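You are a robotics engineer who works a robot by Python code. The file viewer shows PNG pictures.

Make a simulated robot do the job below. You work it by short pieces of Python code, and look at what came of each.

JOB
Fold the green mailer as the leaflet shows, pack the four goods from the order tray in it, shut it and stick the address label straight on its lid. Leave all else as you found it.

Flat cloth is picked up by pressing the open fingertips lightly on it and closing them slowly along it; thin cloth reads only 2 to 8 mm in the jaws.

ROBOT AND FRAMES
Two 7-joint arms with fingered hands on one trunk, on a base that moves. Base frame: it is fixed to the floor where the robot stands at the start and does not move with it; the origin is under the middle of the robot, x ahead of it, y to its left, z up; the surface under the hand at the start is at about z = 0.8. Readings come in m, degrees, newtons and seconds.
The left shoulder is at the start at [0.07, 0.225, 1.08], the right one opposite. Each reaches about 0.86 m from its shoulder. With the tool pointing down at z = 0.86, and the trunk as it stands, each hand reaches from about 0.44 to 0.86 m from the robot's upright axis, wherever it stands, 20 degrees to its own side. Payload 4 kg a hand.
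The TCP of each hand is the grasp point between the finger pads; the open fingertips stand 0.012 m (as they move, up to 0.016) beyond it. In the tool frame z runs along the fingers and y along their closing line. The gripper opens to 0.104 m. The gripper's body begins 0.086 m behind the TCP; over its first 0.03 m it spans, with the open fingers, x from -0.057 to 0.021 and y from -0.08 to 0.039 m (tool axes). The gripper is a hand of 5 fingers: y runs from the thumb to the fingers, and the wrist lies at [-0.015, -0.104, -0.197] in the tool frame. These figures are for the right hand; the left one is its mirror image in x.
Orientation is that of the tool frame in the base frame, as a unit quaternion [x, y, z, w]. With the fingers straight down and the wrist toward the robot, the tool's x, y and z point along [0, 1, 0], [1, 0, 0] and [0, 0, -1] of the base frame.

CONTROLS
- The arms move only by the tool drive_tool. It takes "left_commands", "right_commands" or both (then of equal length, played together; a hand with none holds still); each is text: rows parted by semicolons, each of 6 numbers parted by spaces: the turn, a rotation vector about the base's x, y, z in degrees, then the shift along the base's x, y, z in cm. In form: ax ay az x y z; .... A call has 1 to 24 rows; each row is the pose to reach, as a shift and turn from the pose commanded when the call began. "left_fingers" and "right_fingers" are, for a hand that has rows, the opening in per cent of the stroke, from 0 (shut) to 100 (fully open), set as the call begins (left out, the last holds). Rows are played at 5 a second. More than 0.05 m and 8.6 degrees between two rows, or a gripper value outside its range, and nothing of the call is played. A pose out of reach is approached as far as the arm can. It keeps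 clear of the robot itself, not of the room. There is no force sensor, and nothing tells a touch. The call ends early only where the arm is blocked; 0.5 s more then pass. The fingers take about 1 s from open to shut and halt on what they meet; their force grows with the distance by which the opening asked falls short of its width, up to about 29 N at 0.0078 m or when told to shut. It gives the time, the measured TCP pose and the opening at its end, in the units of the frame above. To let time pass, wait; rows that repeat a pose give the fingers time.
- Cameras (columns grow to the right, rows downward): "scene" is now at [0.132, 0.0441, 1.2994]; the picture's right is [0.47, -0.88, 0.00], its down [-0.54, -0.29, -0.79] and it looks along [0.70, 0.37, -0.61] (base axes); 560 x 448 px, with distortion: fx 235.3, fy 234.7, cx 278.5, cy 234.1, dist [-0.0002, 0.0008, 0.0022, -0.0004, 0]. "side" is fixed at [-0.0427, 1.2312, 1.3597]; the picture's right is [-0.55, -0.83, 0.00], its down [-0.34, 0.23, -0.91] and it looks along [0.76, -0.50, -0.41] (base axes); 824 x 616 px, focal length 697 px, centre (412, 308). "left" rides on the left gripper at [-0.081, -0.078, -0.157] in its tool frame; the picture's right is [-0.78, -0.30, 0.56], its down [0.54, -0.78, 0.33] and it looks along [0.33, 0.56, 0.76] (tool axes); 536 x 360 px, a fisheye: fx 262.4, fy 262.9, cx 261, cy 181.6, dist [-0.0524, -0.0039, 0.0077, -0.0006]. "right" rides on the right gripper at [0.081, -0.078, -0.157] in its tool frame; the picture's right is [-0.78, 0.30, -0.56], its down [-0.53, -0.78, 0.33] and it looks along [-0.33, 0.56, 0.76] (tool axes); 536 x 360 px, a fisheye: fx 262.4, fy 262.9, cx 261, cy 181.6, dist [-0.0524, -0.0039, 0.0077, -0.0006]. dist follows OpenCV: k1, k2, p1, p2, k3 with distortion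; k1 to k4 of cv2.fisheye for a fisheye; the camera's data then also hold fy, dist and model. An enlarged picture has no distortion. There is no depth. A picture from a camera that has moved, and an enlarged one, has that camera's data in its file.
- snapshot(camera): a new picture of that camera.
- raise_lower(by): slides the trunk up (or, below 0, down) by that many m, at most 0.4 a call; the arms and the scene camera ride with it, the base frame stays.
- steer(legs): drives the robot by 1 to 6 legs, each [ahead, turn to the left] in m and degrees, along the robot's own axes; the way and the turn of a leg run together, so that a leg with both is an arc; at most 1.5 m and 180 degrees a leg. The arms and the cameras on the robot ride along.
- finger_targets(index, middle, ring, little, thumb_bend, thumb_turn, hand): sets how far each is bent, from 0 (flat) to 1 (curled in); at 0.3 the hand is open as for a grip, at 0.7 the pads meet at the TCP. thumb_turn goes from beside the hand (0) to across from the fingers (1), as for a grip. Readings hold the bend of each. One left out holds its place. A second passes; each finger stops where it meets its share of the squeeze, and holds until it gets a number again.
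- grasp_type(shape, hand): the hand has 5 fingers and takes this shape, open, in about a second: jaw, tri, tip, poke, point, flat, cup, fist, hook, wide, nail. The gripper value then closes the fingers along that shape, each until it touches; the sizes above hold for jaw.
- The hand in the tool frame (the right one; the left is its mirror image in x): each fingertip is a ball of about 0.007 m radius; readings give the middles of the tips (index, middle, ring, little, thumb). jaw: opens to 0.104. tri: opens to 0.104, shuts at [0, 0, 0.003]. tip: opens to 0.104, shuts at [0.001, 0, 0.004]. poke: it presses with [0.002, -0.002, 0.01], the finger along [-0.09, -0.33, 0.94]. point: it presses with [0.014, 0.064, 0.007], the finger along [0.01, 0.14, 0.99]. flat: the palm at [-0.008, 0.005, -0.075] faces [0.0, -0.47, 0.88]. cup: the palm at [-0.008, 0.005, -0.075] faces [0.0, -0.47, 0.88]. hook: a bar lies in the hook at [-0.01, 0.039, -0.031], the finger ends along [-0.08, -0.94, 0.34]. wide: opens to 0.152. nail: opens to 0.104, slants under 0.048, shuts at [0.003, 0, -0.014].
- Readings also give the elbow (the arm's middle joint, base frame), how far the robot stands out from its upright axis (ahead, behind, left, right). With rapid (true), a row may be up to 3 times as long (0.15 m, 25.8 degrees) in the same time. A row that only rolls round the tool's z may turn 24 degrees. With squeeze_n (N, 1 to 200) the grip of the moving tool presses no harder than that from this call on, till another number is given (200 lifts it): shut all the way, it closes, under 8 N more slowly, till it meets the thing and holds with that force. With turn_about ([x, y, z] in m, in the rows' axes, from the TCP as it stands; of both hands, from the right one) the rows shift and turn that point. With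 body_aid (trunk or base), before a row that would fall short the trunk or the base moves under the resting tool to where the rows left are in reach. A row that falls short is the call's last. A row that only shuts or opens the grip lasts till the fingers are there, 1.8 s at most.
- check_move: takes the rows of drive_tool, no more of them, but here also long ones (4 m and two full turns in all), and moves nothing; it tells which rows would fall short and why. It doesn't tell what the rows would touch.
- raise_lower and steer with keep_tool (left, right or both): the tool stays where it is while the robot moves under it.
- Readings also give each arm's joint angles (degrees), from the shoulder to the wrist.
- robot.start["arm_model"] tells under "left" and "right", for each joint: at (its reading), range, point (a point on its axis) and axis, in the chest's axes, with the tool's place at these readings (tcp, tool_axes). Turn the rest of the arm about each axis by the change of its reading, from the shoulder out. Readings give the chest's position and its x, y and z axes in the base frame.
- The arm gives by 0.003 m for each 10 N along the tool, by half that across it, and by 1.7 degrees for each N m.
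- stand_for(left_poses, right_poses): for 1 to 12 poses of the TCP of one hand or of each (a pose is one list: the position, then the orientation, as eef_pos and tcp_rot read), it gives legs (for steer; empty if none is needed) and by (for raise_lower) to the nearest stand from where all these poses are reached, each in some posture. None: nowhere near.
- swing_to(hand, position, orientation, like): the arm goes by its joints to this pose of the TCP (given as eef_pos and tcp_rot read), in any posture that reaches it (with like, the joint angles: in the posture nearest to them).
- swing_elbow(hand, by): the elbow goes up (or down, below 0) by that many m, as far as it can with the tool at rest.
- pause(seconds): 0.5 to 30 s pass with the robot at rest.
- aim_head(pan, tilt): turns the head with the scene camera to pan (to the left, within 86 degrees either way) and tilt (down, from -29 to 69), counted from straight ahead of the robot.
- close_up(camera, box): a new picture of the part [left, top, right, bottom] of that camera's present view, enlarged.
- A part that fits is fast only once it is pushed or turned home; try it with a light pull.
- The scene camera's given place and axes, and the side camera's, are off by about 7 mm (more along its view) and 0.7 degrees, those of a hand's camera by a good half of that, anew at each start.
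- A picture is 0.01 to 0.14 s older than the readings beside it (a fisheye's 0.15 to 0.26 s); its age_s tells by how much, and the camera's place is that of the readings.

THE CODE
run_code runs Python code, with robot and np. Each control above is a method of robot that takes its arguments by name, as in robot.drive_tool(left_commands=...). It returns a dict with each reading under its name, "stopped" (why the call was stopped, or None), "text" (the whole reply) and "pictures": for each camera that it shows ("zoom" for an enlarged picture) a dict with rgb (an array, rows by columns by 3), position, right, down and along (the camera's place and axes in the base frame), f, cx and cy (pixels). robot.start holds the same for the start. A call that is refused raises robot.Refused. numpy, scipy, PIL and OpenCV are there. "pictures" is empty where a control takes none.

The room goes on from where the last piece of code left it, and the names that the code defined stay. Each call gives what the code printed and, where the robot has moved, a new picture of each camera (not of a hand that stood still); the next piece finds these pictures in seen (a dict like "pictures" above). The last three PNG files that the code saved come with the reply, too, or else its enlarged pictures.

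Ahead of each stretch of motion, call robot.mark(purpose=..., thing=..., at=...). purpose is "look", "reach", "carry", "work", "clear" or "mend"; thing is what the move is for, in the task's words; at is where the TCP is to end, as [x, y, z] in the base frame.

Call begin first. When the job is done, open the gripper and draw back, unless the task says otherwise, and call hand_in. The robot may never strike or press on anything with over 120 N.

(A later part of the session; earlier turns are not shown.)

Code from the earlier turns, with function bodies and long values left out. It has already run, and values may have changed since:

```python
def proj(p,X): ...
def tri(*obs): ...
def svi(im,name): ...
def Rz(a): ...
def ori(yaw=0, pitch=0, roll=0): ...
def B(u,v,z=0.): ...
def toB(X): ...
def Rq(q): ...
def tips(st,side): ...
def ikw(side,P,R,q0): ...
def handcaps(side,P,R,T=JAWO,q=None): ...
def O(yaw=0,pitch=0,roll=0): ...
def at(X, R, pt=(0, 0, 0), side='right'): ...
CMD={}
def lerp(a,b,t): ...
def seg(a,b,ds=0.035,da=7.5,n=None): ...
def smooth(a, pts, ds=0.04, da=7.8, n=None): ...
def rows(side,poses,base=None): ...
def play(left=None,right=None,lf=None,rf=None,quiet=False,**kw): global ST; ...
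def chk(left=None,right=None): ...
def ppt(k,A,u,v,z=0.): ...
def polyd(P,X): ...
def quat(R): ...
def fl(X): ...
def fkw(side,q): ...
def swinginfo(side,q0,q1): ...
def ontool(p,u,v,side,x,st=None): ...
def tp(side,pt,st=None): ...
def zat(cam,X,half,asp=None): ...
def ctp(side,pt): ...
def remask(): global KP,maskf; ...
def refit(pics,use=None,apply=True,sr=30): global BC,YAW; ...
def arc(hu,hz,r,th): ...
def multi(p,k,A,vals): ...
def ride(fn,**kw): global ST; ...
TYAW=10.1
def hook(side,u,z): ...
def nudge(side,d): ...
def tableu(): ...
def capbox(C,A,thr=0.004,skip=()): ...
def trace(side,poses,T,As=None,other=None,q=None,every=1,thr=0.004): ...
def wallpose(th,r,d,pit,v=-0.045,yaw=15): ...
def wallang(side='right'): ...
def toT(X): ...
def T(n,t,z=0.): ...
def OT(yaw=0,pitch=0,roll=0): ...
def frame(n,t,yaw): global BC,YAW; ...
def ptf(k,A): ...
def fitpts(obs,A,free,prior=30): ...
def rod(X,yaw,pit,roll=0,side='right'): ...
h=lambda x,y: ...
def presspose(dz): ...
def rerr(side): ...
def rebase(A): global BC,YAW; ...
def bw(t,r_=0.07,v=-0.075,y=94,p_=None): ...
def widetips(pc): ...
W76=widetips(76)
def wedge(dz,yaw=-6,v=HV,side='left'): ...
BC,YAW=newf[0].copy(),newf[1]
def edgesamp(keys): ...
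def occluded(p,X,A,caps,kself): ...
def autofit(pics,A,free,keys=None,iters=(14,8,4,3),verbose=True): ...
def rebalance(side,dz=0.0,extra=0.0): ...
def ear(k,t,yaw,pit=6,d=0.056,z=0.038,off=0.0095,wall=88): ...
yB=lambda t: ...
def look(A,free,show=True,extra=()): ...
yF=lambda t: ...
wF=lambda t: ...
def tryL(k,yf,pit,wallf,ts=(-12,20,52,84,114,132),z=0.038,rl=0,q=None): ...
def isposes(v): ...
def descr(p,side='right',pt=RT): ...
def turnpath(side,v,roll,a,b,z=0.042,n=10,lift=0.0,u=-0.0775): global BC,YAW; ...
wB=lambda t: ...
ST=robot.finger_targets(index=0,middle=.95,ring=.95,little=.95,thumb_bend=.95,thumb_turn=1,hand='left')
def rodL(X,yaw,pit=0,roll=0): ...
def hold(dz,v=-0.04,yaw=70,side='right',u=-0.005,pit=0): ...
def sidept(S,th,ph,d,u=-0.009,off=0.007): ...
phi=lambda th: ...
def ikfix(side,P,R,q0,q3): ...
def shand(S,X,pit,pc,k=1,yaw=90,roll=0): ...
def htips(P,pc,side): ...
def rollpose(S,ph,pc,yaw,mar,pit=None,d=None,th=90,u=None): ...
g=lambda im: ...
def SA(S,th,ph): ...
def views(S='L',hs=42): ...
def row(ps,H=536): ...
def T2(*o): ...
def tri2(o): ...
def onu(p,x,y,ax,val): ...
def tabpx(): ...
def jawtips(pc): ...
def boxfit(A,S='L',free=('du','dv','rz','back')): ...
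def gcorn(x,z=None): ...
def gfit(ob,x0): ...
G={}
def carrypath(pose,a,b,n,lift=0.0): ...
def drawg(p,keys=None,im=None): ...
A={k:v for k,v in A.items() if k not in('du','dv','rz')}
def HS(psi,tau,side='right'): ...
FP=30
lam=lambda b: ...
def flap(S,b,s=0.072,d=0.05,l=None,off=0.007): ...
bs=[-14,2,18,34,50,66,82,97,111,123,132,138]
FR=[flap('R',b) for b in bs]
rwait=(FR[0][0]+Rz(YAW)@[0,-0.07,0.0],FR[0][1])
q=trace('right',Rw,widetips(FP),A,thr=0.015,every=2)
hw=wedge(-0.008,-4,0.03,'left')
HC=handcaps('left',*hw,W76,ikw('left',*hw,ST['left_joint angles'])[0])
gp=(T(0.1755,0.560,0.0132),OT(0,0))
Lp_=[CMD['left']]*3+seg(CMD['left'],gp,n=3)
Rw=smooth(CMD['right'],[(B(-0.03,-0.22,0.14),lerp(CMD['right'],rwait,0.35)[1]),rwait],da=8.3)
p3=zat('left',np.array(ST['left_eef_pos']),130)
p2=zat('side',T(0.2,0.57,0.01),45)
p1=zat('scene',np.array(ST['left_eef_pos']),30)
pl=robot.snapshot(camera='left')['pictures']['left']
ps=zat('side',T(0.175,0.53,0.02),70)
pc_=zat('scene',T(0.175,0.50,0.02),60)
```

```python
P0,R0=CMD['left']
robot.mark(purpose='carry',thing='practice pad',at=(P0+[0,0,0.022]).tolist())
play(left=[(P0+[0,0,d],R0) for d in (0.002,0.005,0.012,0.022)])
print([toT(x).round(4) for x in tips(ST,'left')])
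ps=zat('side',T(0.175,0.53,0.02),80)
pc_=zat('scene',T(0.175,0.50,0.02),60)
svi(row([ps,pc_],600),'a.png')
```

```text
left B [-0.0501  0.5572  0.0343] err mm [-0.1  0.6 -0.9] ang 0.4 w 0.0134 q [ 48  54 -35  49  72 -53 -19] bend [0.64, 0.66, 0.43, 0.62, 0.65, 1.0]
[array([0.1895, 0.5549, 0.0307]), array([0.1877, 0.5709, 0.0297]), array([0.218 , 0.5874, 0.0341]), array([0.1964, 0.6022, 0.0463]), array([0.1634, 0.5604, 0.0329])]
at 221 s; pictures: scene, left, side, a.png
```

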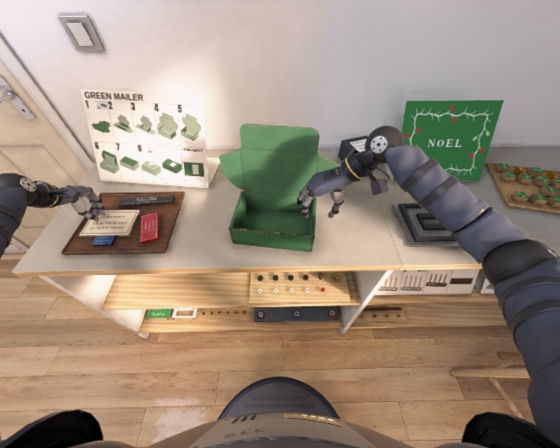

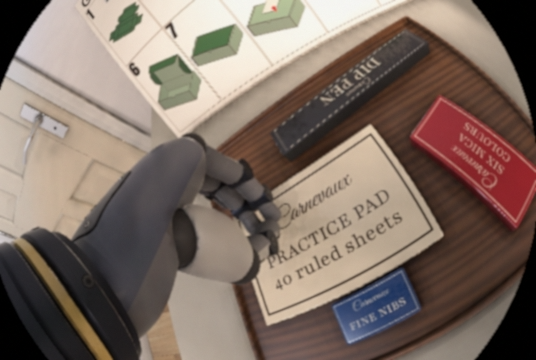

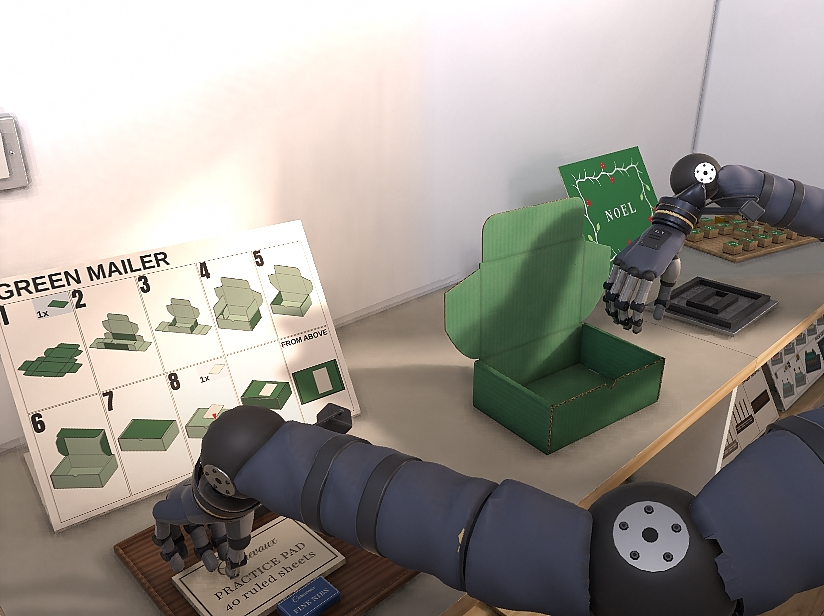

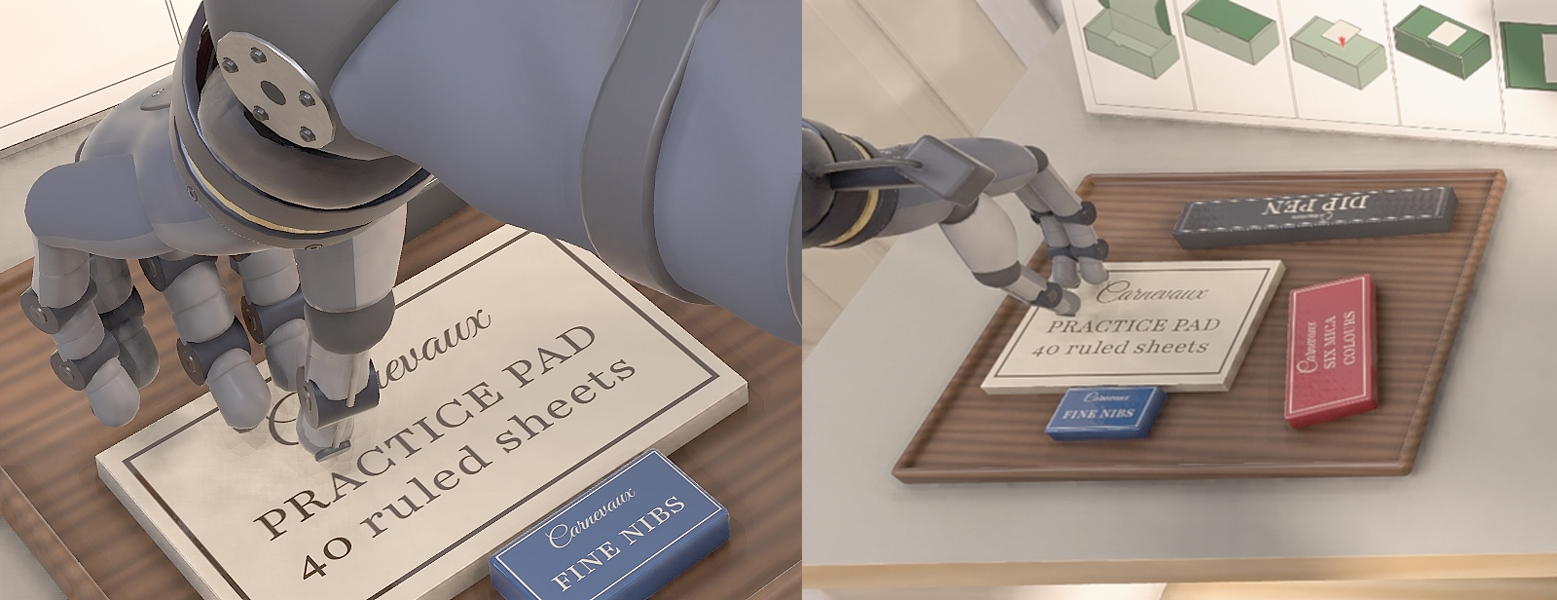

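```python
ps=zat('side',T(0.163,0.53,0.008),75)
pc_=zat('scene',T(0.163,0.53,0.008),42)
pl=zat('left',T(0.163,0.53,0.008),110)
svi(ps['rgb'],'a.png');svi(pc_['rgb'],'b.png');svi(pl['rgb'],'c.png')
print([p['rgb'].shape for p in (ps,pc_,pl)])
print(G)
for pc in (100,90,80,70,60,50,30,10,0): print(pc,widetips(pc).round(4).tolist())
```

```text
[(616, 824, 3), (445, 560, 3), (536, 536, 3)]
{'pen': array([0.2609, 0.4424, 4.2776, 0.0316, 0.1799, 0.0205]), 'pad': array([0.1761, 0.5295, 0.1021, 0.1048, 0.151 , 0.0132]), 'red': array([ 0.1429,  0.3963, 16.8383,  0.1104,  0.0497,  0.017 ]), 'blue': array([0.0945, 0.5177, 0.199 , 0.0322, 0.0559, 0.0161])}
100 [[0.0062, 0.0816, -0.014], [-0.0114, 0.0825, -0.0122], [-0.028, 0.0798, -0.0141], [-0.0449, 0.0743, -0.0329], [0.0, -0.0832, -0.015]]
90 [[0.0061, 0.0744, -0.0065], [-0.0113, 0.0751, -0.0049], [-0.028, 0.0735, -0.0075], [-0.0443, 0.0688, -0.0263], [0.0, -0.0759, -0.0075]]
80 [[0.0061, 0.0673, -0.0009], [-0.0111, 0.0676, 0.0004], [-0.028, 0.0673, -0.0028], [-0.0437, 0.0633, -0.0218], [0.0, -0.0685, -0.0019]]
70 [[0.006, 0.0601, 0.0026], [-0.011, 0.0602, 0.0037], [-0.028, 0.061, -0.0002], [-0.0431, 0.0579, -0.0192], [0.0, -0.0612, 0.0016]]
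60 [[0.006, 0.0526, 0.0033], [-0.011, 0.0526, 0.0042], [-0.0279, 0.0536, 0.0002], [-0.0429, 0.0512, -0.0179], [0.0, -0.0536, 0.0023]]
50 [[0.006, 0.045, 0.0037], [-0.011, 0.045, 0.0044], [-0.0277, 0.046, 0.0004], [-0.0427, 0.0443, -0.0167], [0.0, -0.046, 0.0027]]
30 [[0.006, 0.0298, 0.0041], [-0.011, 0.0298, 0.0045], [-0.0274, 0.0308, 0.0005], [-0.0424, 0.0306, -0.0146], [0.0, -0.0308, 0.0031]]
10 [[0.006, 0.0146, 0.0041], [-0.011, 0.0146, 0.0042], [-0.0271, 0.0156, 0.0002], [-0.0421, 0.0169, -0.0128], [0.0, -0.0156, 0.0031]]
0 [[0.006, 0.007, 0.004], [-0.011, 0.007, 0.004], [-0.027, 0.008, 0.0], [-0.042, 0.01, -0.012], [0.0, -0.008, 0.003]]
at 221 s; pictures: a.png, b.png, c.png
```

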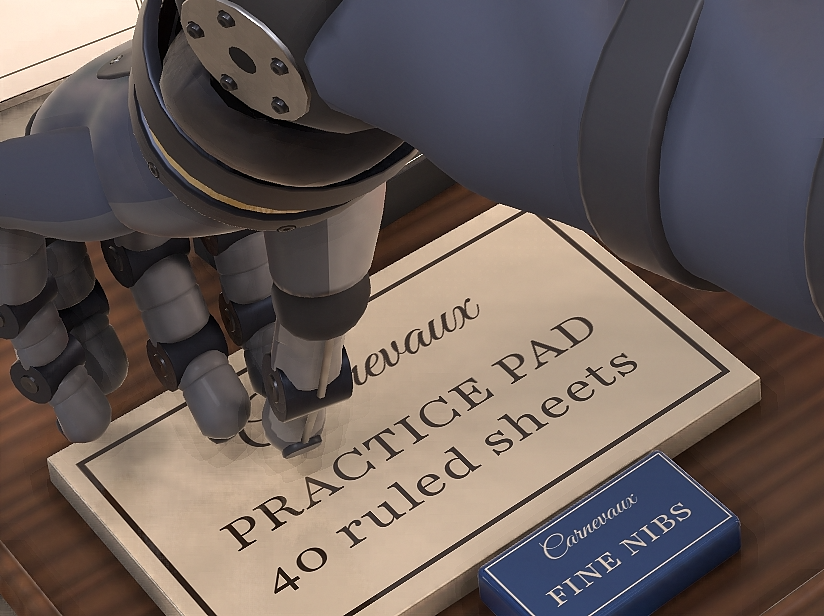

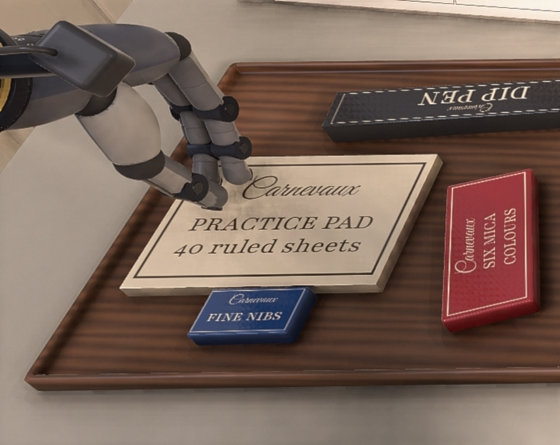

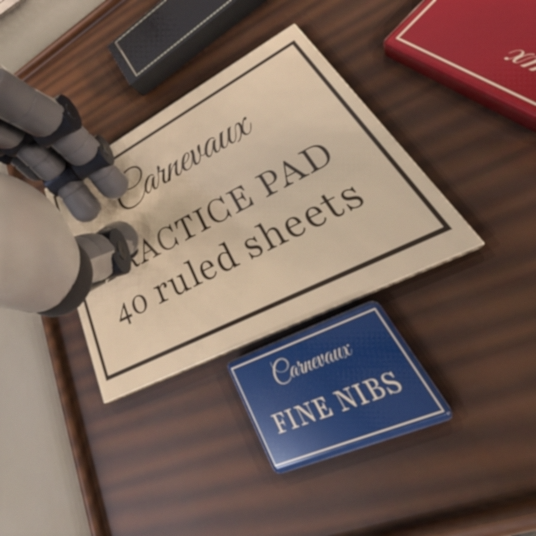

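```python
def crop(p,x,y,h=40,s=8):
    im=np.asarray(p['rgb']); import cv2
    M=np.float32([[s,0,-(x-h)*s],[0,s,-(y-h)*s]])
    o=cv2.warpAffine(im,M,(2*h*s,2*h*s),flags=cv2.INTER_CUBIC)
    return o
svi(np.hstack([crop(ps,755,390),crop(ps,55,470),crop(ps,735,535)]),'a.png')
svi(np.hstack([crop(pc_,378,288,20,16),crop(pc_,124,290,20,16),crop(pc_,298,335,20,16)]),'b.png')
for nm,o in dict(NR=[(ps,761,379),(pc_,376,286),(pl,485,243)],NL=[(pc_,120,288),(pl,104,403)],FR=[(pc_,438,154),(pl,294,24)]).items():
    X=tri(*o); print(nm,X if isinstance(X,tuple) else toT(X))
```

```text
NR (array([0.4758, 0.9657, 0.8146]), array([0.0016, 0.0002, 0.0016]))
NL (array([0.4488, 1.1094, 0.8182]), array([0.0014, 0.0014]))
FR (array([0.5796, 0.9839, 0.8154]), array([0.0001, 0.0001]))
at 221 s; pictures: a.png, b.png
```

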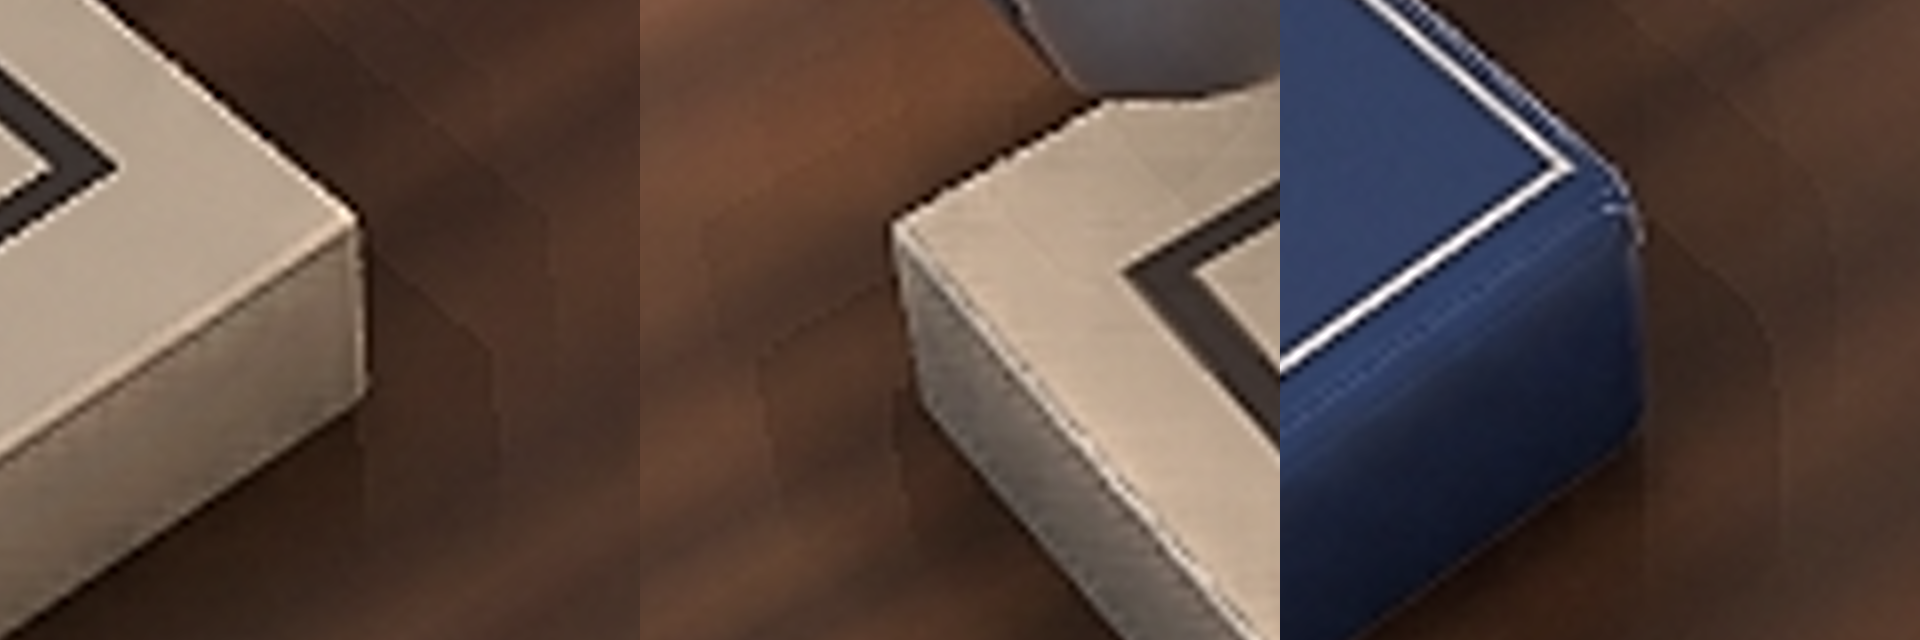

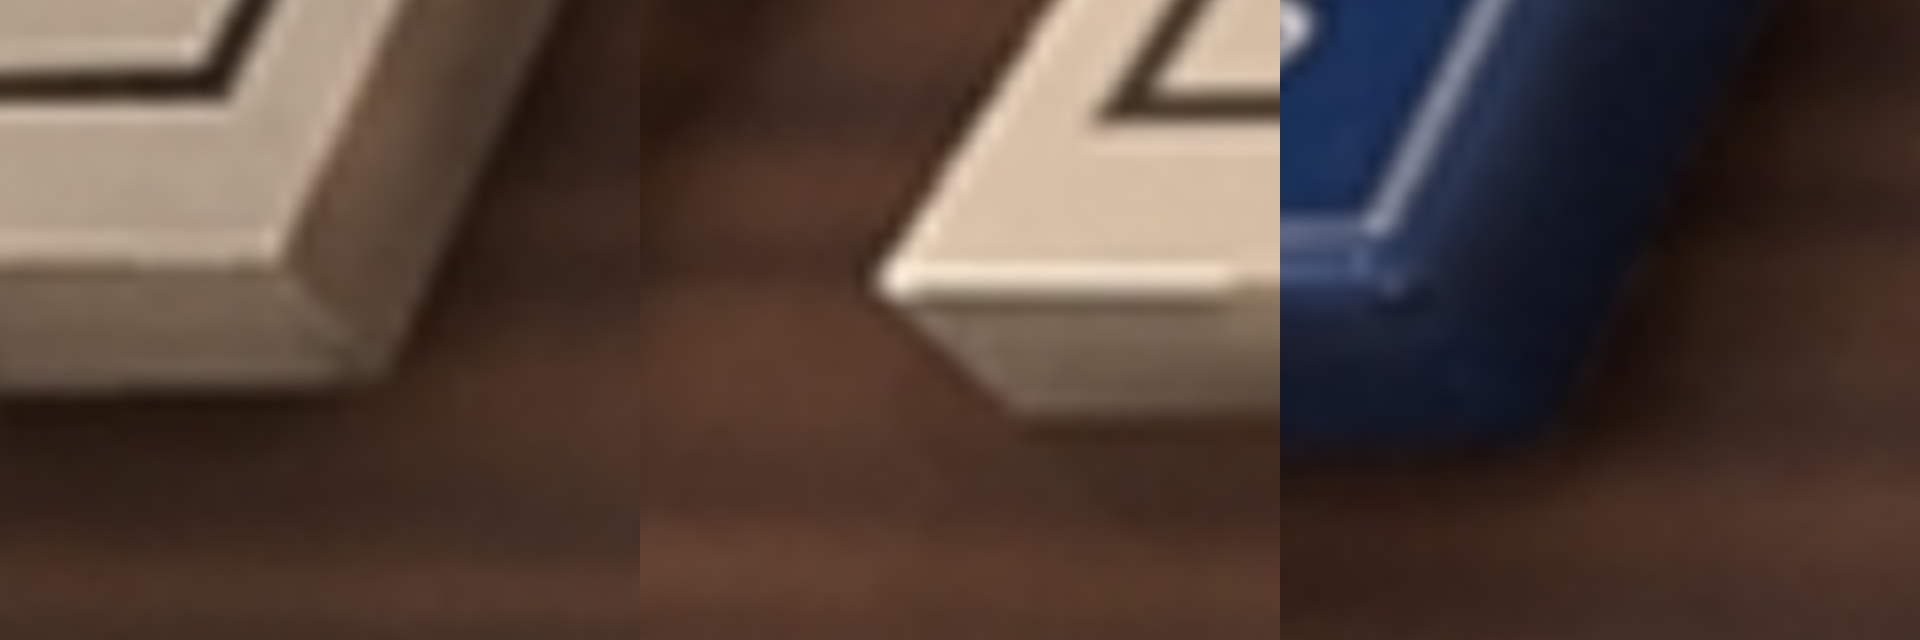

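```python
X=np.array([0.4758,0.9657,0.8146])
for p in (ps,pc_):
    a=np.array(proj(p,X)).ravel();b=np.array(proj(p,X-[0,0,0.01])).ravel();print(a,b-a)
Xb=T(0.08,0.49,0.013)
for p in (ps,pc_):
    a=np.array(proj(p,Xb)).ravel();b=np.array(proj(p,Xb-[0,0,0.01])).ravel();print(a,b-a)
s2=robot.pause(seconds=0.5) if False else None
print(ST['left_fingertips'],ST['left_bend'])
for X in ([0.4758,0.9657,0.8146],[0.4488,1.1094,0.8182],[0.5796,0.9839,0.8154]): print(toT(np.array(X)))
print(robot.start['text'][:3000])
```

```text
[767.2627 377.3258] [ 1.5511 29.0796]
[375.7601 286.3873] [ 8.586  10.4261]
[736.1389 516.7107] [ 1.8262 30.1279]
[288.1114 331.3313] [ 9.8234 10.2424]
[[-0.0057, 0.0141, 0.0036], [0.0103, 0.0122, 0.0045], [0.027, 0.0424, 0.0], [0.0416, 0.0207, -0.0122], [-0.0003, -0.012, 0.0014]] [0.64, 0.66, 0.43, 0.62, 0.65, 1.0]
[0.1125 0.4537 0.0116]
[0.1111 0.5999 0.0152]
[0.2179 0.4534 0.0124]
clock: 0.0
left_eef_pos: [0.3729, 0.484, 1.0207]
left_tcp_rot: [0.707, 0.707, -0.001, 0.001]
left_width: 0.1036
left_shape: jaw
left_bend: [0.3, 0.3, 0.3, 0.3, 0.3, 0.97]
left_fingertips: [[-0.0067, 0.0583, 0.0026], [0.011, 0.0585, 0.0044], [0.0274, 0.06, -0.0003], [0.0428, 0.0571, -0.0192], [0.0, -0.0591, 0.0025]]
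left_joint angles: [-4.2, 69.6, 51.8, 117.8, 80.3, -104.6, 11.6]
left_elbow: [0.0772, 0.5391, 0.9764]
right_eef_pos: [0.5725, -0.003, 1.0237]
right_tcp_rot: [0.707, 0.707, 0.0, 0.001]
right_width: 0.1036
right_shape: jaw
right_bend: [0.3, 0.3, 0.3, 0.3, 0.3, 0.97]
right_fingertips: [[0.0061, 0.0577, 0.0034], [-0.0109, 0.0587, 0.0044], [-0.0281, 0.0588, -0.0003], [-0.0431, 0.0572, -0.0189], [-0.0003, -0.0594, 0.0024]]
right_joint angles: [95.8, 16.7, -72.4, 92.9, -119.6, 98.2, -110.6]
right_elbow: [0.3921, -0.3012, 1.1203]
trunk travel left (down, up): [-0.575, 0.365]
robot x, y, heading: [0.0011, 0.0036, -0.2]
stands out: [0.649, 0.27, 0.605, 0.37]
chest position: [0.0003, -0.0006, 1.0799]
chest axes: [[1.0, 0.0, -0.0002], [0.0, 1.0, -0.0002], [0.0002, 0.0002, 1.0]]
head pan, tilt: [28.2, 37.9]
at 221 s; pictures: none, as the robot has not moved
```

```python
Pr=np.array(ST['right_eef_pos'])
p1=zat('side',Pr+[0,0,0.04],70); p2=zat('scene',Pr+[0,0,0.04],38); p3=zat('right',Pr+[0,0,0.03],100)
svi(g(p1['rgb']),'a.png');svi(g(p2['rgb']),'b.png');svi(g(p3['rgb']),'c.png')
print(ST['right_fingertips'],ST['right_bend'])
```

```text
[[0.0062, 0.0307, 0.0047], [-0.0111, 0.0306, 0.0049], [-0.0286, 0.0314, 0.0002], [-0.0426, 0.0332, -0.0134], [0.0, -0.0319, 0.003]] [0.51, 0.51, 0.51, 0.51, 0.51, 1.0]
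at 221 s; pictures: a.png, b.png, c.png
```

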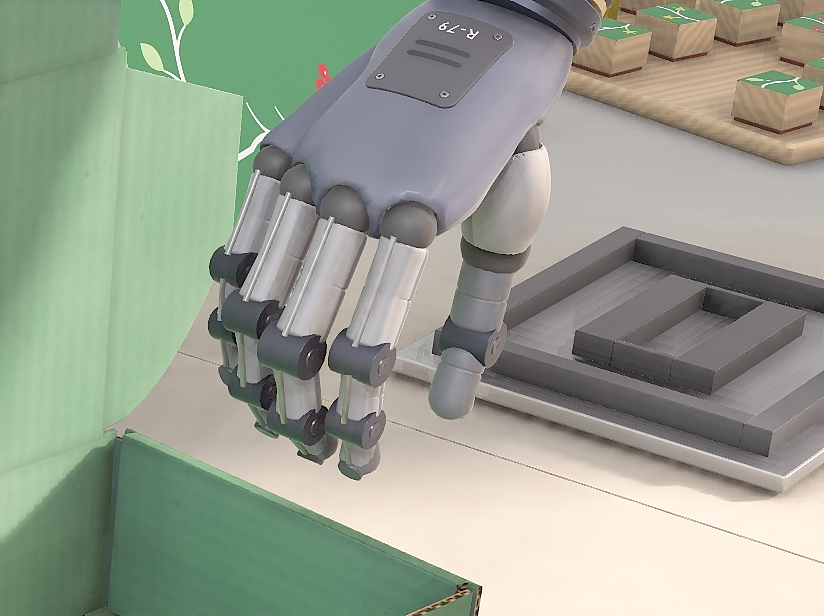

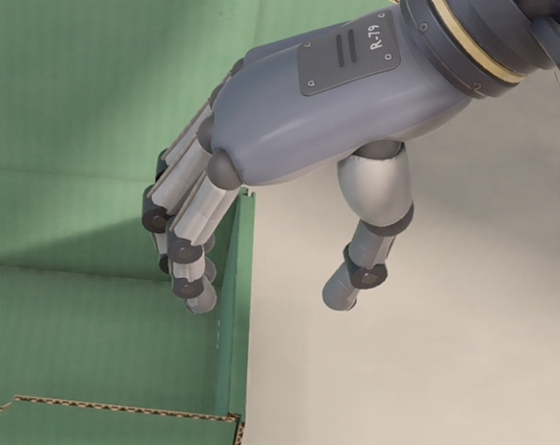

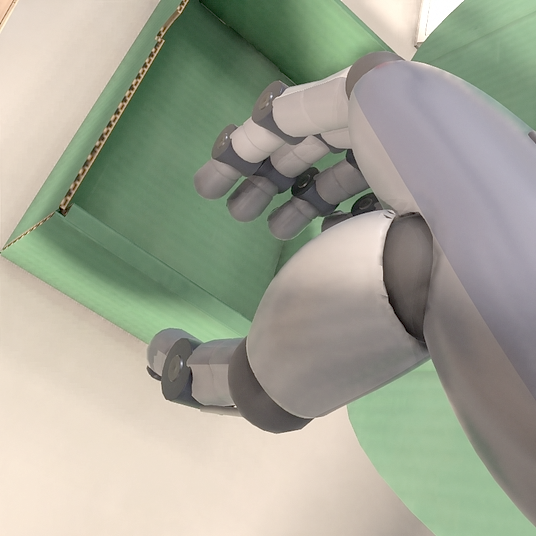

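```python
for nm,(u_,v_,x_) in dict(iMCP=(226,168,.006),iPIP=(186,246,.006),iDIP=(187,282,.006),iTip=(201,298,.006),tCMC=(378,160,0),tMCP=(388,212,0),tIP=(366,268,0),tTip=(338,294,0)).items():
    print(nm,np.round(ontool(p2,u_,v_,'right',x_),4))
Rr=Rq(ST['right_tcp_rot'])
for nm,o in dict(iMCP=[(p1,408,226),(p2,226,168)],iPIP=[(p1,362,360),(p2,186,246),(p3,282,108)],iDIP=[(p1,356,422),(p2,187,282),(p3,235,150)],iTip=[(p1,361,456),(p2,201,298),(p3,211,181)],tMCP=[(p1,496,243),(p2,388,212),(p3,278,380)],tIP=[(p1,473,342),(p2,366,268),(p3,195,372)],tTip=[(p1,451,396),(p2,338,294),(p3,168,349)]).items():
    X,e=tri(*o); print(nm,(Rr.T@(X-Pr)).round(4),e)
def rad(p,X,px): 
    d=np.linalg.norm(X-np.array(p['position'])); return px*d/p['f']
print(rad(p1,Pr,45/2),rad(p2,Pr,34/2),rad(p2,Pr,30/2))
```

```text
iMCP [ 0.006   0.0282 -0.0759]
iPIP [ 0.006   0.0405 -0.0294]
iDIP [ 0.006   0.038  -0.0065]
iTip [0.006  0.0306 0.0037]
tCMC [ 0.     -0.0341 -0.079 ]
tMCP [ 0.     -0.0442 -0.0502]
tIP [ 0.     -0.0415 -0.0154]
tTip [ 0.     -0.0322  0.0025]
iMCP [ 0.0109  0.0288 -0.0801] [0.0002 0.0002]
iPIP [ 0.0096  0.0424 -0.0365] [0.0008 0.0028 0.0033]
iDIP [ 0.0075  0.0383 -0.0112] [0.0005 0.0022 0.0025]
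iTip [0.0055 0.0308 0.003 ] [0.0017 0.0008 0.0025]
tMCP [ 0.0012 -0.0432 -0.0539] [0.0008 0.0019 0.0026]
tIP [ 0.0003 -0.0402 -0.0173] [0.0008 0.0015 0.0022]
tTip [ 0.0001 -0.0317  0.0014] [0.0005 0.0008 0.0014]
0.008170272086594207 0.007952854066885673 0.007017224176663831
at 221 s; pictures: none, as the robot has not moved
```

```python
tv=T(0,1,0)-T(0,0,0); nv=T(1,0,0)-T(0,0,0)
from scipy.spatial.transform import Rotation as Ro
def rot(ax,a): return Ro.from_rotvec(np.radians(a)*np.array(ax)).as_matrix()
Rp=rot(tv,7.5)@OT(0,0)
print((Rp@[0,1,0]).round(3))
Xm=T(0.229,0.560+0.011,0.0105)
Pf=Xm-Rp@np.array([0.011,0.0825,-0.0122])
print(toT(Pf))
hov=(Pf+[0,0,0.026],Rp)
L=seg(CMD['left'],hov,n=4)
print(chk(left=L+[(Pf,Rp),(Pf-0.036*tv,Rp)]))
robot.mark(purpose='mend',thing='practice pad',at=hov[0].tolist())
play(left=L,lf=100,squeeze_n=15)
print(ST['left_fingertips'],ST['left_bend'])
ST=robot.finger_targets(thumb_bend=0.40,hand='left')
print(ST['left_fingertips'],ST['left_bend'],ST['left_shape'])
print([toT(x).round(4) for x in tips(ST,'left')])
Pl=np.array(ST['left_eef_pos'])
p1=zat('side',Pl+[0,0,0.01],80); p2=zat('scene',Pl+[0,0,0.02],45); p3=zat('left',Pl+[0.02,0,0.0],130)
svi(p1['rgb'],'a.png');svi(p2['rgb'],'b.png');svi(p3['rgb'],'c.png')
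```

```text
[ 0.93   0.344 -0.129]
[0.1488 0.5457 0.0088]
every row is in reach
left fingertips at the last pose, as now bent (base frame): [[0.511, 1.024, 0.806], [0.503, 1.039, 0.807], [0.527, 1.065, 0.807], [0.499, 1.071, 0.823], [0.493, 1.024, 0.81]]
None
left B [-0.0754  0.5385  0.0344] err mm [-1.2  0.1 -0.4] ang 0.4 w 0.1502 q [ 46  57 -38  59  61 -59   4] bend [0.17, 0.18, 0.14, 0.03, 0.0, 1.0]
[[-0.0054, 0.0801, -0.0119], [0.0108, 0.079, -0.0113], [0.0283, 0.083, -0.0156], [0.0446, 0.0748, -0.034], [0.0015, -0.0814, -0.0143]] [0.17, 0.18, 0.14, 0.03, 0.0, 1.0]
[[-0.0055, 0.0818, -0.0137], [0.0111, 0.0833, -0.0132], [0.0274, 0.0831, -0.0166], [0.0457, 0.0774, -0.0373], [0.0178, -0.0577, -0.0008]] [0.14, 0.16, 0.13, 0.0, 0.32, 1.0] fingers
[array([0.2306, 0.555 , 0.038 ]), array([0.229 , 0.5716, 0.0376]), array([0.2264, 0.5876, 0.0413]), array([0.2202, 0.6047, 0.0628]), array([0.0886, 0.5531, 0.0428])]
at 224 s; pictures: scene, left, side, a.png, b.png, c.png
```

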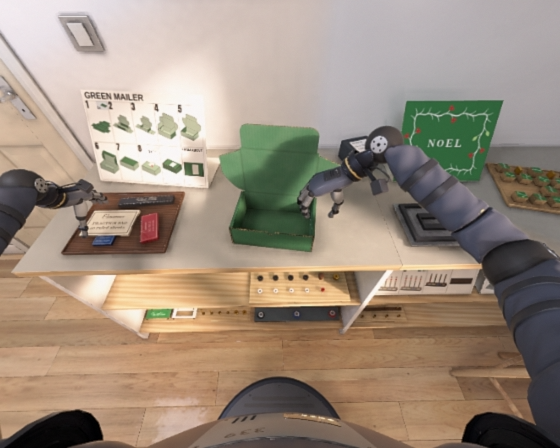

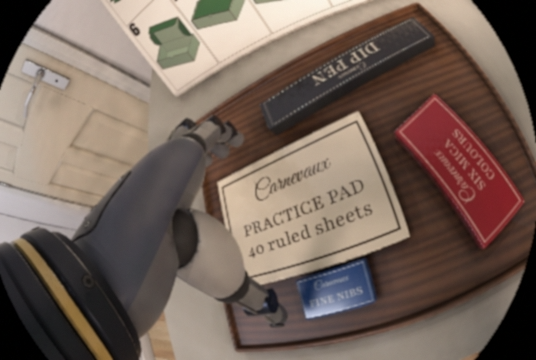

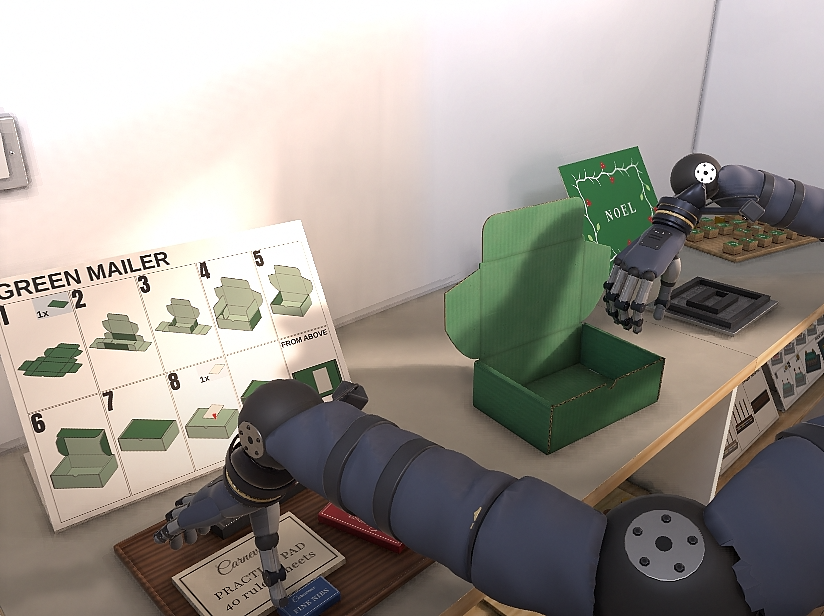

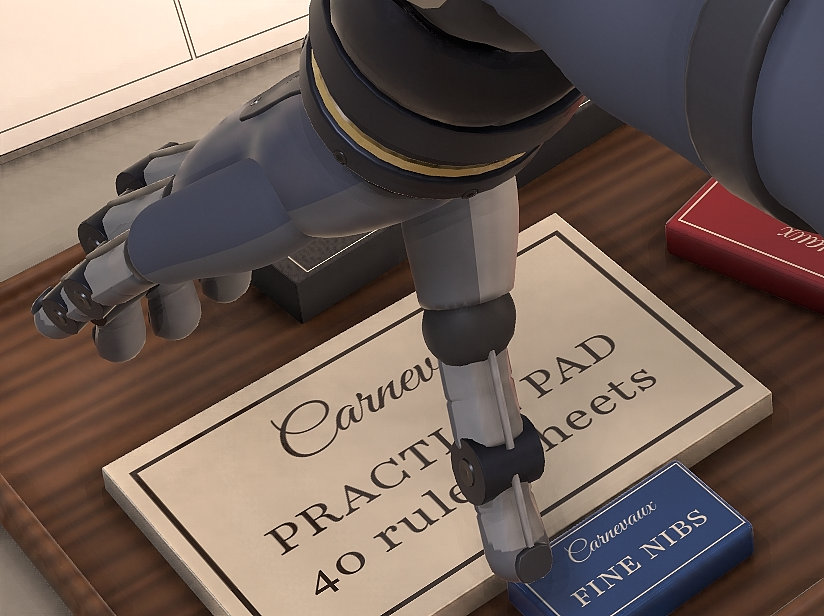

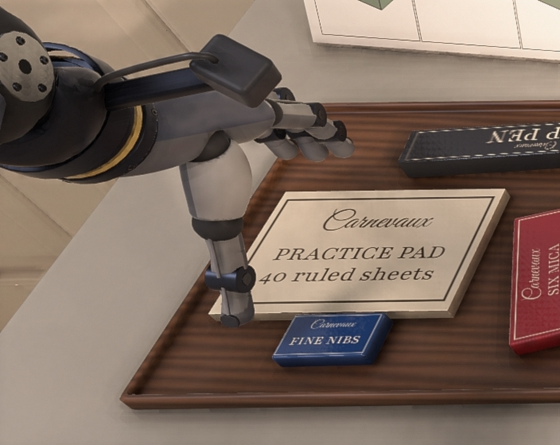

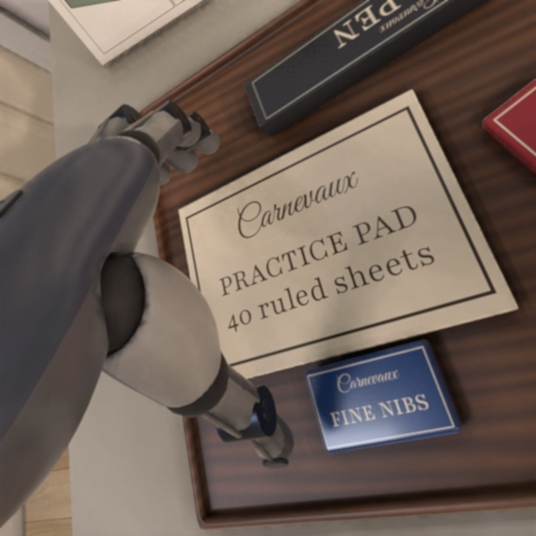

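```python
s_=robot.snapshot(camera='left')
print({k:v for k,v in s_.items() if k.startswith('left') or k=='clock'})
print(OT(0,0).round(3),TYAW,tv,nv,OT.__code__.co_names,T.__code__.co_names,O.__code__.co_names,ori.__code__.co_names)
print(rot(tv,7.5).round(3))
import dis; dis.dis(OT)
```

```text
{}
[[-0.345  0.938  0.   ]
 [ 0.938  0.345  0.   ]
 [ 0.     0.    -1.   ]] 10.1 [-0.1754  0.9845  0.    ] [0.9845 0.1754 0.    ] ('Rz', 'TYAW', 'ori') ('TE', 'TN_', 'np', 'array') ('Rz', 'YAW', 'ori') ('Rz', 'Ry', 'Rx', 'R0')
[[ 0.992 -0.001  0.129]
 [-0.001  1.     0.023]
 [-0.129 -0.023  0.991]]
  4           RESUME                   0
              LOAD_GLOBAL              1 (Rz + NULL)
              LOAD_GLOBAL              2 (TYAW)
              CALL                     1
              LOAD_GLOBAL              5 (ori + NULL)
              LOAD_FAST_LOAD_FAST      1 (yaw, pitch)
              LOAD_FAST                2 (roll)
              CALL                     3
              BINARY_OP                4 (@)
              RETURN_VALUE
at 224 s; pictures: none, as the robot has not moved
```

```python
R0=np.array([[0.,1,0],[1,0,0],[0,0,-1]])
import types
def gl(co):
    s=set(i.argval for i in dis.get_instructions(co) if i.opname=='LOAD_GLOBAL')
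    for c in co.co_consts:
        if isinstance(c,types.CodeType): s|=gl(c)
    return s
use={}
for k_,f_ in list(globals().items()):
    if isinstance(f_,types.FunctionType) and f_.__globals__ is globals():
        for n_ in gl(f_.__code__):
            if n_ in globals() and not isinstance(globals()[n_],(types.ModuleType,)): use.setdefault(n_,[]).append(k_)
print({k:(type(globals()[k]).__name__,v[:4]) for k,v in use.items() if not isinstance(globals()[k],types.FunctionType)})
print([k for k in use if isinstance(globals()[k],types.FunctionType)])
print(OT(0,0).round(3))
print(ST['text'])
```

```text
{'Rot': ('type', ['fk', 'ik', 'Rx', 'Ry']), 'AM': ('dict', ['fk', 'ik']), 'R0': ('ndarray', ['ori', 'descr']), 'robot': ('Robot', ['zoom', 'play', 'chk', 'zat']), 'BC': ('ndarray', ['B', 'toB', 'Bs', 'solve']), 'ZT': ('float', ['B', 'toB', 'Bs', 'solve']), 'YAW': ('float', ['B', 'toB', 'Bs', 'solve']), 'S_': ('int', ['px', 'match', 'refit']), 'V1': ('float', ['px', 'match']), 'U1': ('float', ['px', 'match']), 'KP': ('list', ['match', 'refit']), 'maskf': ('ndarray', ['match']), 'V0': ('float', ['match']), 'U0': ('float', ['match']), 'CORR': ('dict', ['fix']), 'CAMS': ('list', ['solve']), 'KPa': ('ndarray', ['solve', 'remask']), 'OBS': ('list', ['solve']), 'ZPRI': ('tuple', ['solve']), 'EXTRA': ('list', ['solve']), 'CH': ('dict', ['setch', 'ikw', '_hc', 'fkw']), 'JAWS': ('ndarray', ['jawtips']), 'JAWO': ('ndarray', ['jawtips', 'widetips']), 'RAD': ('dict', ['handcaps']), 'MCP': ('ndarray', ['_hc']), 'CMD': ('dict', ['sync', 'rows', 'brief', 'play']), 'ST': ('dict', ['play', 'ontool', 'tp', 'ride']), 'SC': ('ndarray', ['ptf', 'ppt', 'panel', 'remask']), 'TREE': ('dict', ['ptf', '_ptf']), 'PAN': ('dict', ['panel', 'drawbox', 'remask', '_cb']), 'TE': ('ndarray', ['capbox', 'tableu',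 'toT', 'T']), 'TN_': ('ndarray', ['capbox', 'toT', 'T']), 'mask': ('ndarray', ['remask']), 'SLOTS': ('list', ['remask']), 'o': ('list', ['hook']), 'MW': ('ndarray', ['hook']), 'W58': ('ndarray', ['hold']), 'TT': ('ndarray', ['wallpose', 'wallang']), 'TYAW': ('float', ['OT', 'frame', 'rebase', 'carrypath']), 'RT': ('ndarray', ['rod']), 'Th': ('ndarray', ['presspose']), 'WIDE': ('ndarray', ['widetips']), 'W76': ('ndarray', ['wedge']), 'ROD': ('ndarray', ['tryL']), 'qL': ('ndarray', ['tryL']), 'A': ('dict', ['tryL']), 'UM': ('float', ['rollpose']), 'G': ('dict', ['drawg']), 'FP': ('int', ['flap']), 'Ro': ('type', ['rot'])}
['camR', 'ray', 'proj', 'fk', 'least_squares', 'Ry', 'Rz', 'Rx', 'Bs', 'B', 'px', 'orthoB', 'green', 'fix', 'Rq', 'ik', '_hc', 'handcaps', 'ori', 'mx', 'ang', 'lerp', 'seg', 'toB', 'brief', 'rows', 'sync', 'setch', 'ptf', 'panel', 'capsamp', '_cb', 'fkw', 'zoom', 'match', 'drawbox', 'at', 'polyd', 'ikw', 'capbox', 'capcap', 'O', 'ppt', 'tp', 'T', 'toT', 'rod', 'jawtips', 'occluded', 'map_coordinates', 'stcaps', 'edgesamp', 'zat', 'autofit', 'svi', 'trace', 'ear', 'frame', 'SA', 'widetips', 'brentq', 'shand', 'htips', 'sidept', 'g', 'tri', 'gcorn', 'HS', 'lam', 'gl']
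[[-0.175  0.985  0.   ]
 [ 0.985  0.175  0.   ]
 [ 0.     0.    -1.   ]]
clock: 223.9
left_eef_pos: [0.4946, 1.0626, 0.8376]
left_tcp_rot: [0.57, 0.819, -0.046, -0.042]
left_width: 0.1269
left_shape: fingers
left_bend: [0.14, 0.16, 0.13, 0.0, 0.32, 1.0]
left_fingertips: [[-0.0055, 0.0818, -0.0137], [0.0111, 0.0833, -0.0132], [0.0274, 0.0831, -0.0166], [0.0457, 0.0774, -0.0373], [0.0178, -0.0577, -0.0008]]
left_joint angles: [46.2, 57.0, -38.4, 59.3, 61.5, -59.3, 4.2]
left_elbow: [0.1277, 0.939, 1.0615]
right_eef_pos: [0.5535, 0.4014, 0.9213]
right_tcp_rot: [-0.044, 0.999, 0.002, -0.001]
right_width: 0.0482
right_shape: wide
right_bend: [0.51, 0.51, 0.51, 0.51, 0.51, 1.0]
right_fingertips: [[0.0062, 0.0307, 0.0047], [-0.0111, 0.0306, 0.0049], [-0.0286, 0.0314, 0.0002], [-0.0426, 0.0332, -0.0134], [0.0, -0.0319, 0.003]]
right_joint angles: [60.2, 32.6, -53.7, 84.2, 89.1, -78.4, -45.5]
right_elbow: [0.3655, 0.0805, 1.0498]
trunk travel left (down, up): [-0.675, 0.265]
robot x, y, heading: [-0.0173, 0.4194, 8.6]
stands out: [0.7, 0.27, 0.629, 0.47]
chest position: [-0.0145, 0.4172, 1.1816]
chest axes: [[0.9882, 0.1532, -0.0002], [-0.1532, 0.9882, -0.0001], [0.0002, 0.0001, 1.0]]
head pan, tilt: [0.1, 52.0]
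at 224 s; pictures: none, as the robot has not moved
```

```python
Rl=Rq(ST['left_tcp_rot'])
for nm,ob in dict(tMCP=[(p1,468,330),(p2,219,230),(p3,205,385)],tIP=[(p1,499,457),(p2,231,279),(p3,248,415)],tTip=[(p1,516,548),(p2,237,309),(p3,275,440)],iTip=[(p1,227,277),(p2,342,148),(p3,207,142)],iDIP=[(p2,334,131),(p3,190,130)],iPIP=[(p1,140,177),(p2,312,115),(p3,172,119)]).items():
    X,e=tri(*ob); print(nm,(Rl.T@(X-Pl)).round(4),toT(X).round(4),e)
for nm,ob in dict(NR=[(p1,771,393),(p2,454,308),(p3,517,309)],FR=[(p1,556,213),(p2,507,188),(p3,413,90)],FL=[(p1,103,473),(p2,285,191),(p3,179,209)],bFR=[(p1,678,461),(p2,388,313),(p3,425,339)],bNR=[(p1,750,527),(p2,368,358),(p3,458,433)],bNL=[(p2,272,358),(p3,326,451)]).items():
    X,e=tri(*ob); print(nm,toT(X).round(4),e)
```

```text
tMCP [ 0.0064 -0.0405 -0.0505] [0.1136 0.5453 0.0898] [0.002  0.0011 0.0013]
tIP [ 0.0124 -0.0497 -0.0213] [0.0999 0.5494 0.0621] [0.0006 0.0007 0.0004]
tTip [ 0.0171 -0.0573 -0.0021] [0.0894 0.5525 0.044 ] [0.0013 0.0017 0.0018]
iTip [-0.0057  0.0831 -0.0152] [0.232  0.555  0.0393] [0.0004 0.0008 0.0012]
iDIP [ 0.0009  0.0969 -0.0191] [0.2448 0.564  0.0416] [0.0003 0.0003]
iPIP [ 0.0023  0.0951 -0.0397] [0.2454 0.5652 0.0623] [0.0095 0.005  0.0054]
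NR [0.1151 0.4535 0.0098] [0.0008 0.0022 0.0021]
FR [0.2199 0.4541 0.0103] [0.0003 0.0004 0.0003]
FL [0.219  0.6036 0.0111] [0.0014 0.0005 0.0012]
bFR [0.111  0.4898 0.0125] [0.0003 0.0006 0.0004]
bNR [0.0775 0.49   0.0125] [0.0015 0.0017 0.0018]
bNL [0.0768 0.5447 0.0145] [0.0007 0.0007]
at 224 s; pictures: none, as the robot has not moved
```

```python
robot.mark(purpose='mend',thing='practice pad',at=list(ST['left_eef_pos']))
ST=robot.finger_targets(thumb_bend=0.42,thumb_turn=1.0,hand='left')
print(ST['left_fingertips'],ST['left_bend'],ST['left_shape'])
print([toT(x).round(4) for x in tips(ST,'left')])
Pl=np.array(ST['left_eef_pos'])
p1=zat('side',Pl+[0,0,0.01],80); p2=zat('scene',Pl+[0,0,0.02],45); p3=zat('left',Pl+[0.02,0,0.0],130)
svi(p1['rgb'],'a.png');svi(p2['rgb'],'b.png');svi(p3['rgb'],'c.png')
```

```text
[[-0.0055, 0.0818, -0.0137], [0.0111, 0.0833, -0.0132], [0.0274, 0.0831, -0.0166], [0.0457, 0.0774, -0.0373], [0.0024, -0.0596, 0.0006]] [0.14, 0.16, 0.13, 0.0, 0.32, 1.0] fingers
[array([0.2305, 0.5551, 0.0379]), array([0.229 , 0.5717, 0.0375]), array([0.2263, 0.5877, 0.0412]), array([0.2201, 0.6048, 0.0628]), array([0.0893, 0.5377, 0.0415])]
at 225 s; pictures: scene, side, a.png, b.png, c.png
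```

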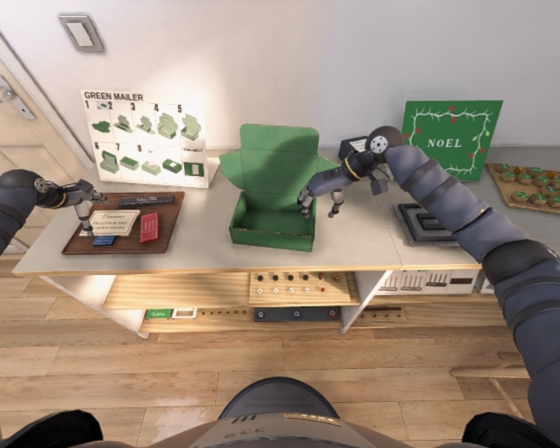

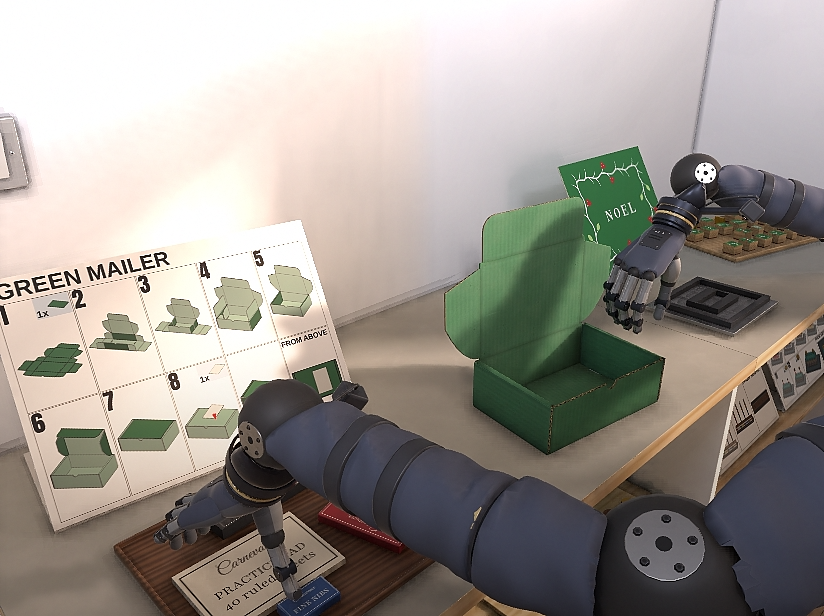

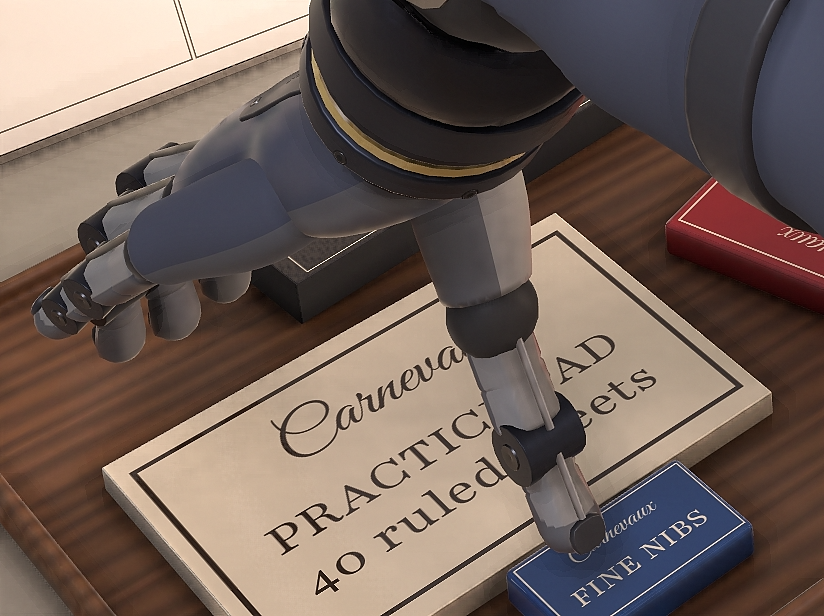

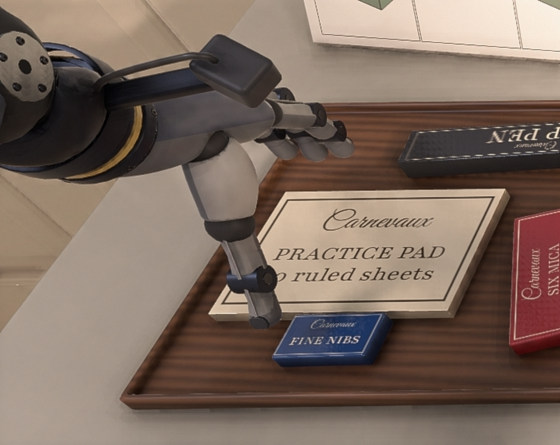

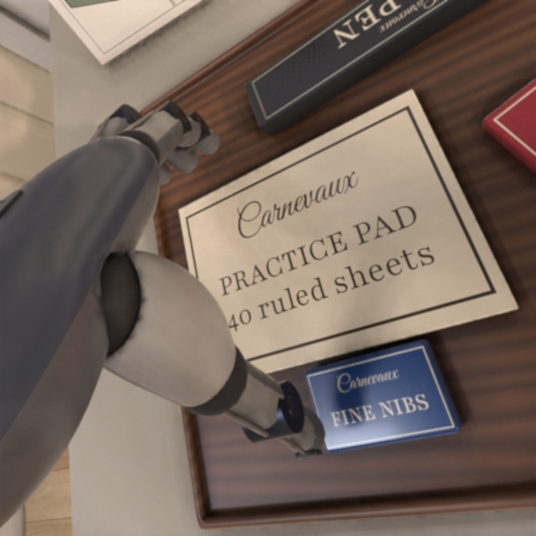

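```python
print(ST['text'][:600]); print(ST['stopped'])
robot.mark(purpose='mend',thing='practice pad',at=list(ST['left_eef_pos']))
ST=robot.finger_targets(thumb_bend=0.49,hand='left')
print(ST['left_fingertips'],ST['left_bend'],ST['left_shape'],ST['stopped'])
print([toT(x).round(4) for x in tips(ST,'left')])
Pl=np.array(ST['left_eef_pos'])
p1=zat('side',Pl+[0,0,0.01],80); p2=zat('scene',Pl+[0,0,0.02],45); p3=zat('left',Pl+[0.02,0,0.0],130)
svi(row([p1,p2,p3],520),'a.png')
```

```text
clock: 225.2
left_eef_pos: [0.4945, 1.0627, 0.8376]
left_tcp_rot: [0.57, 0.819, -0.046, -0.043]
left_width: 0.1279
left_shape: fingers
left_bend: [0.14, 0.16, 0.13, 0.0, 0.32, 1.0]
left_fingertips: [[-0.0055, 0.0818, -0.0137], [0.0111, 0.0833, -0.0132], [0.0274, 0.0831, -0.0166], [0.0457, 0.0774, -0.0373], [0.0024, -0.0596, 0.0006]]
left_joint angles: [46.2, 57.0, -38.4, 59.3, 61.5, -59.3, 4.2]
left_elbow: [0.1277, 0.939, 1.0615]
right_eef_pos: [0.5535, 0.4014, 0.9213]
right_tcp_rot: [-0.044, 0.999, 0.002, -0.001]
right_width: 0.0482
right_shape: wide
right_bend: [0.51, 0.51, 0.51, 0.51, 0.51,
None
[[-0.0055, 0.0818, -0.0137], [0.0111, 0.0833, -0.0132], [0.0274, 0.0831, -0.0166], [0.0457, 0.0774, -0.0373], [0.0034, -0.0549, 0.0028]] [0.14, 0.16, 0.13, 0.0, 0.32, 1.0] fingers None
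[array([0.2306, 0.555 , 0.0379]), array([0.229 , 0.5716, 0.0375]), array([0.2264, 0.5876, 0.0412]), array([0.2202, 0.6047, 0.0628]), array([0.0935, 0.5394, 0.0387])]
at 226 s; pictures: scene, left, side, a.png
```

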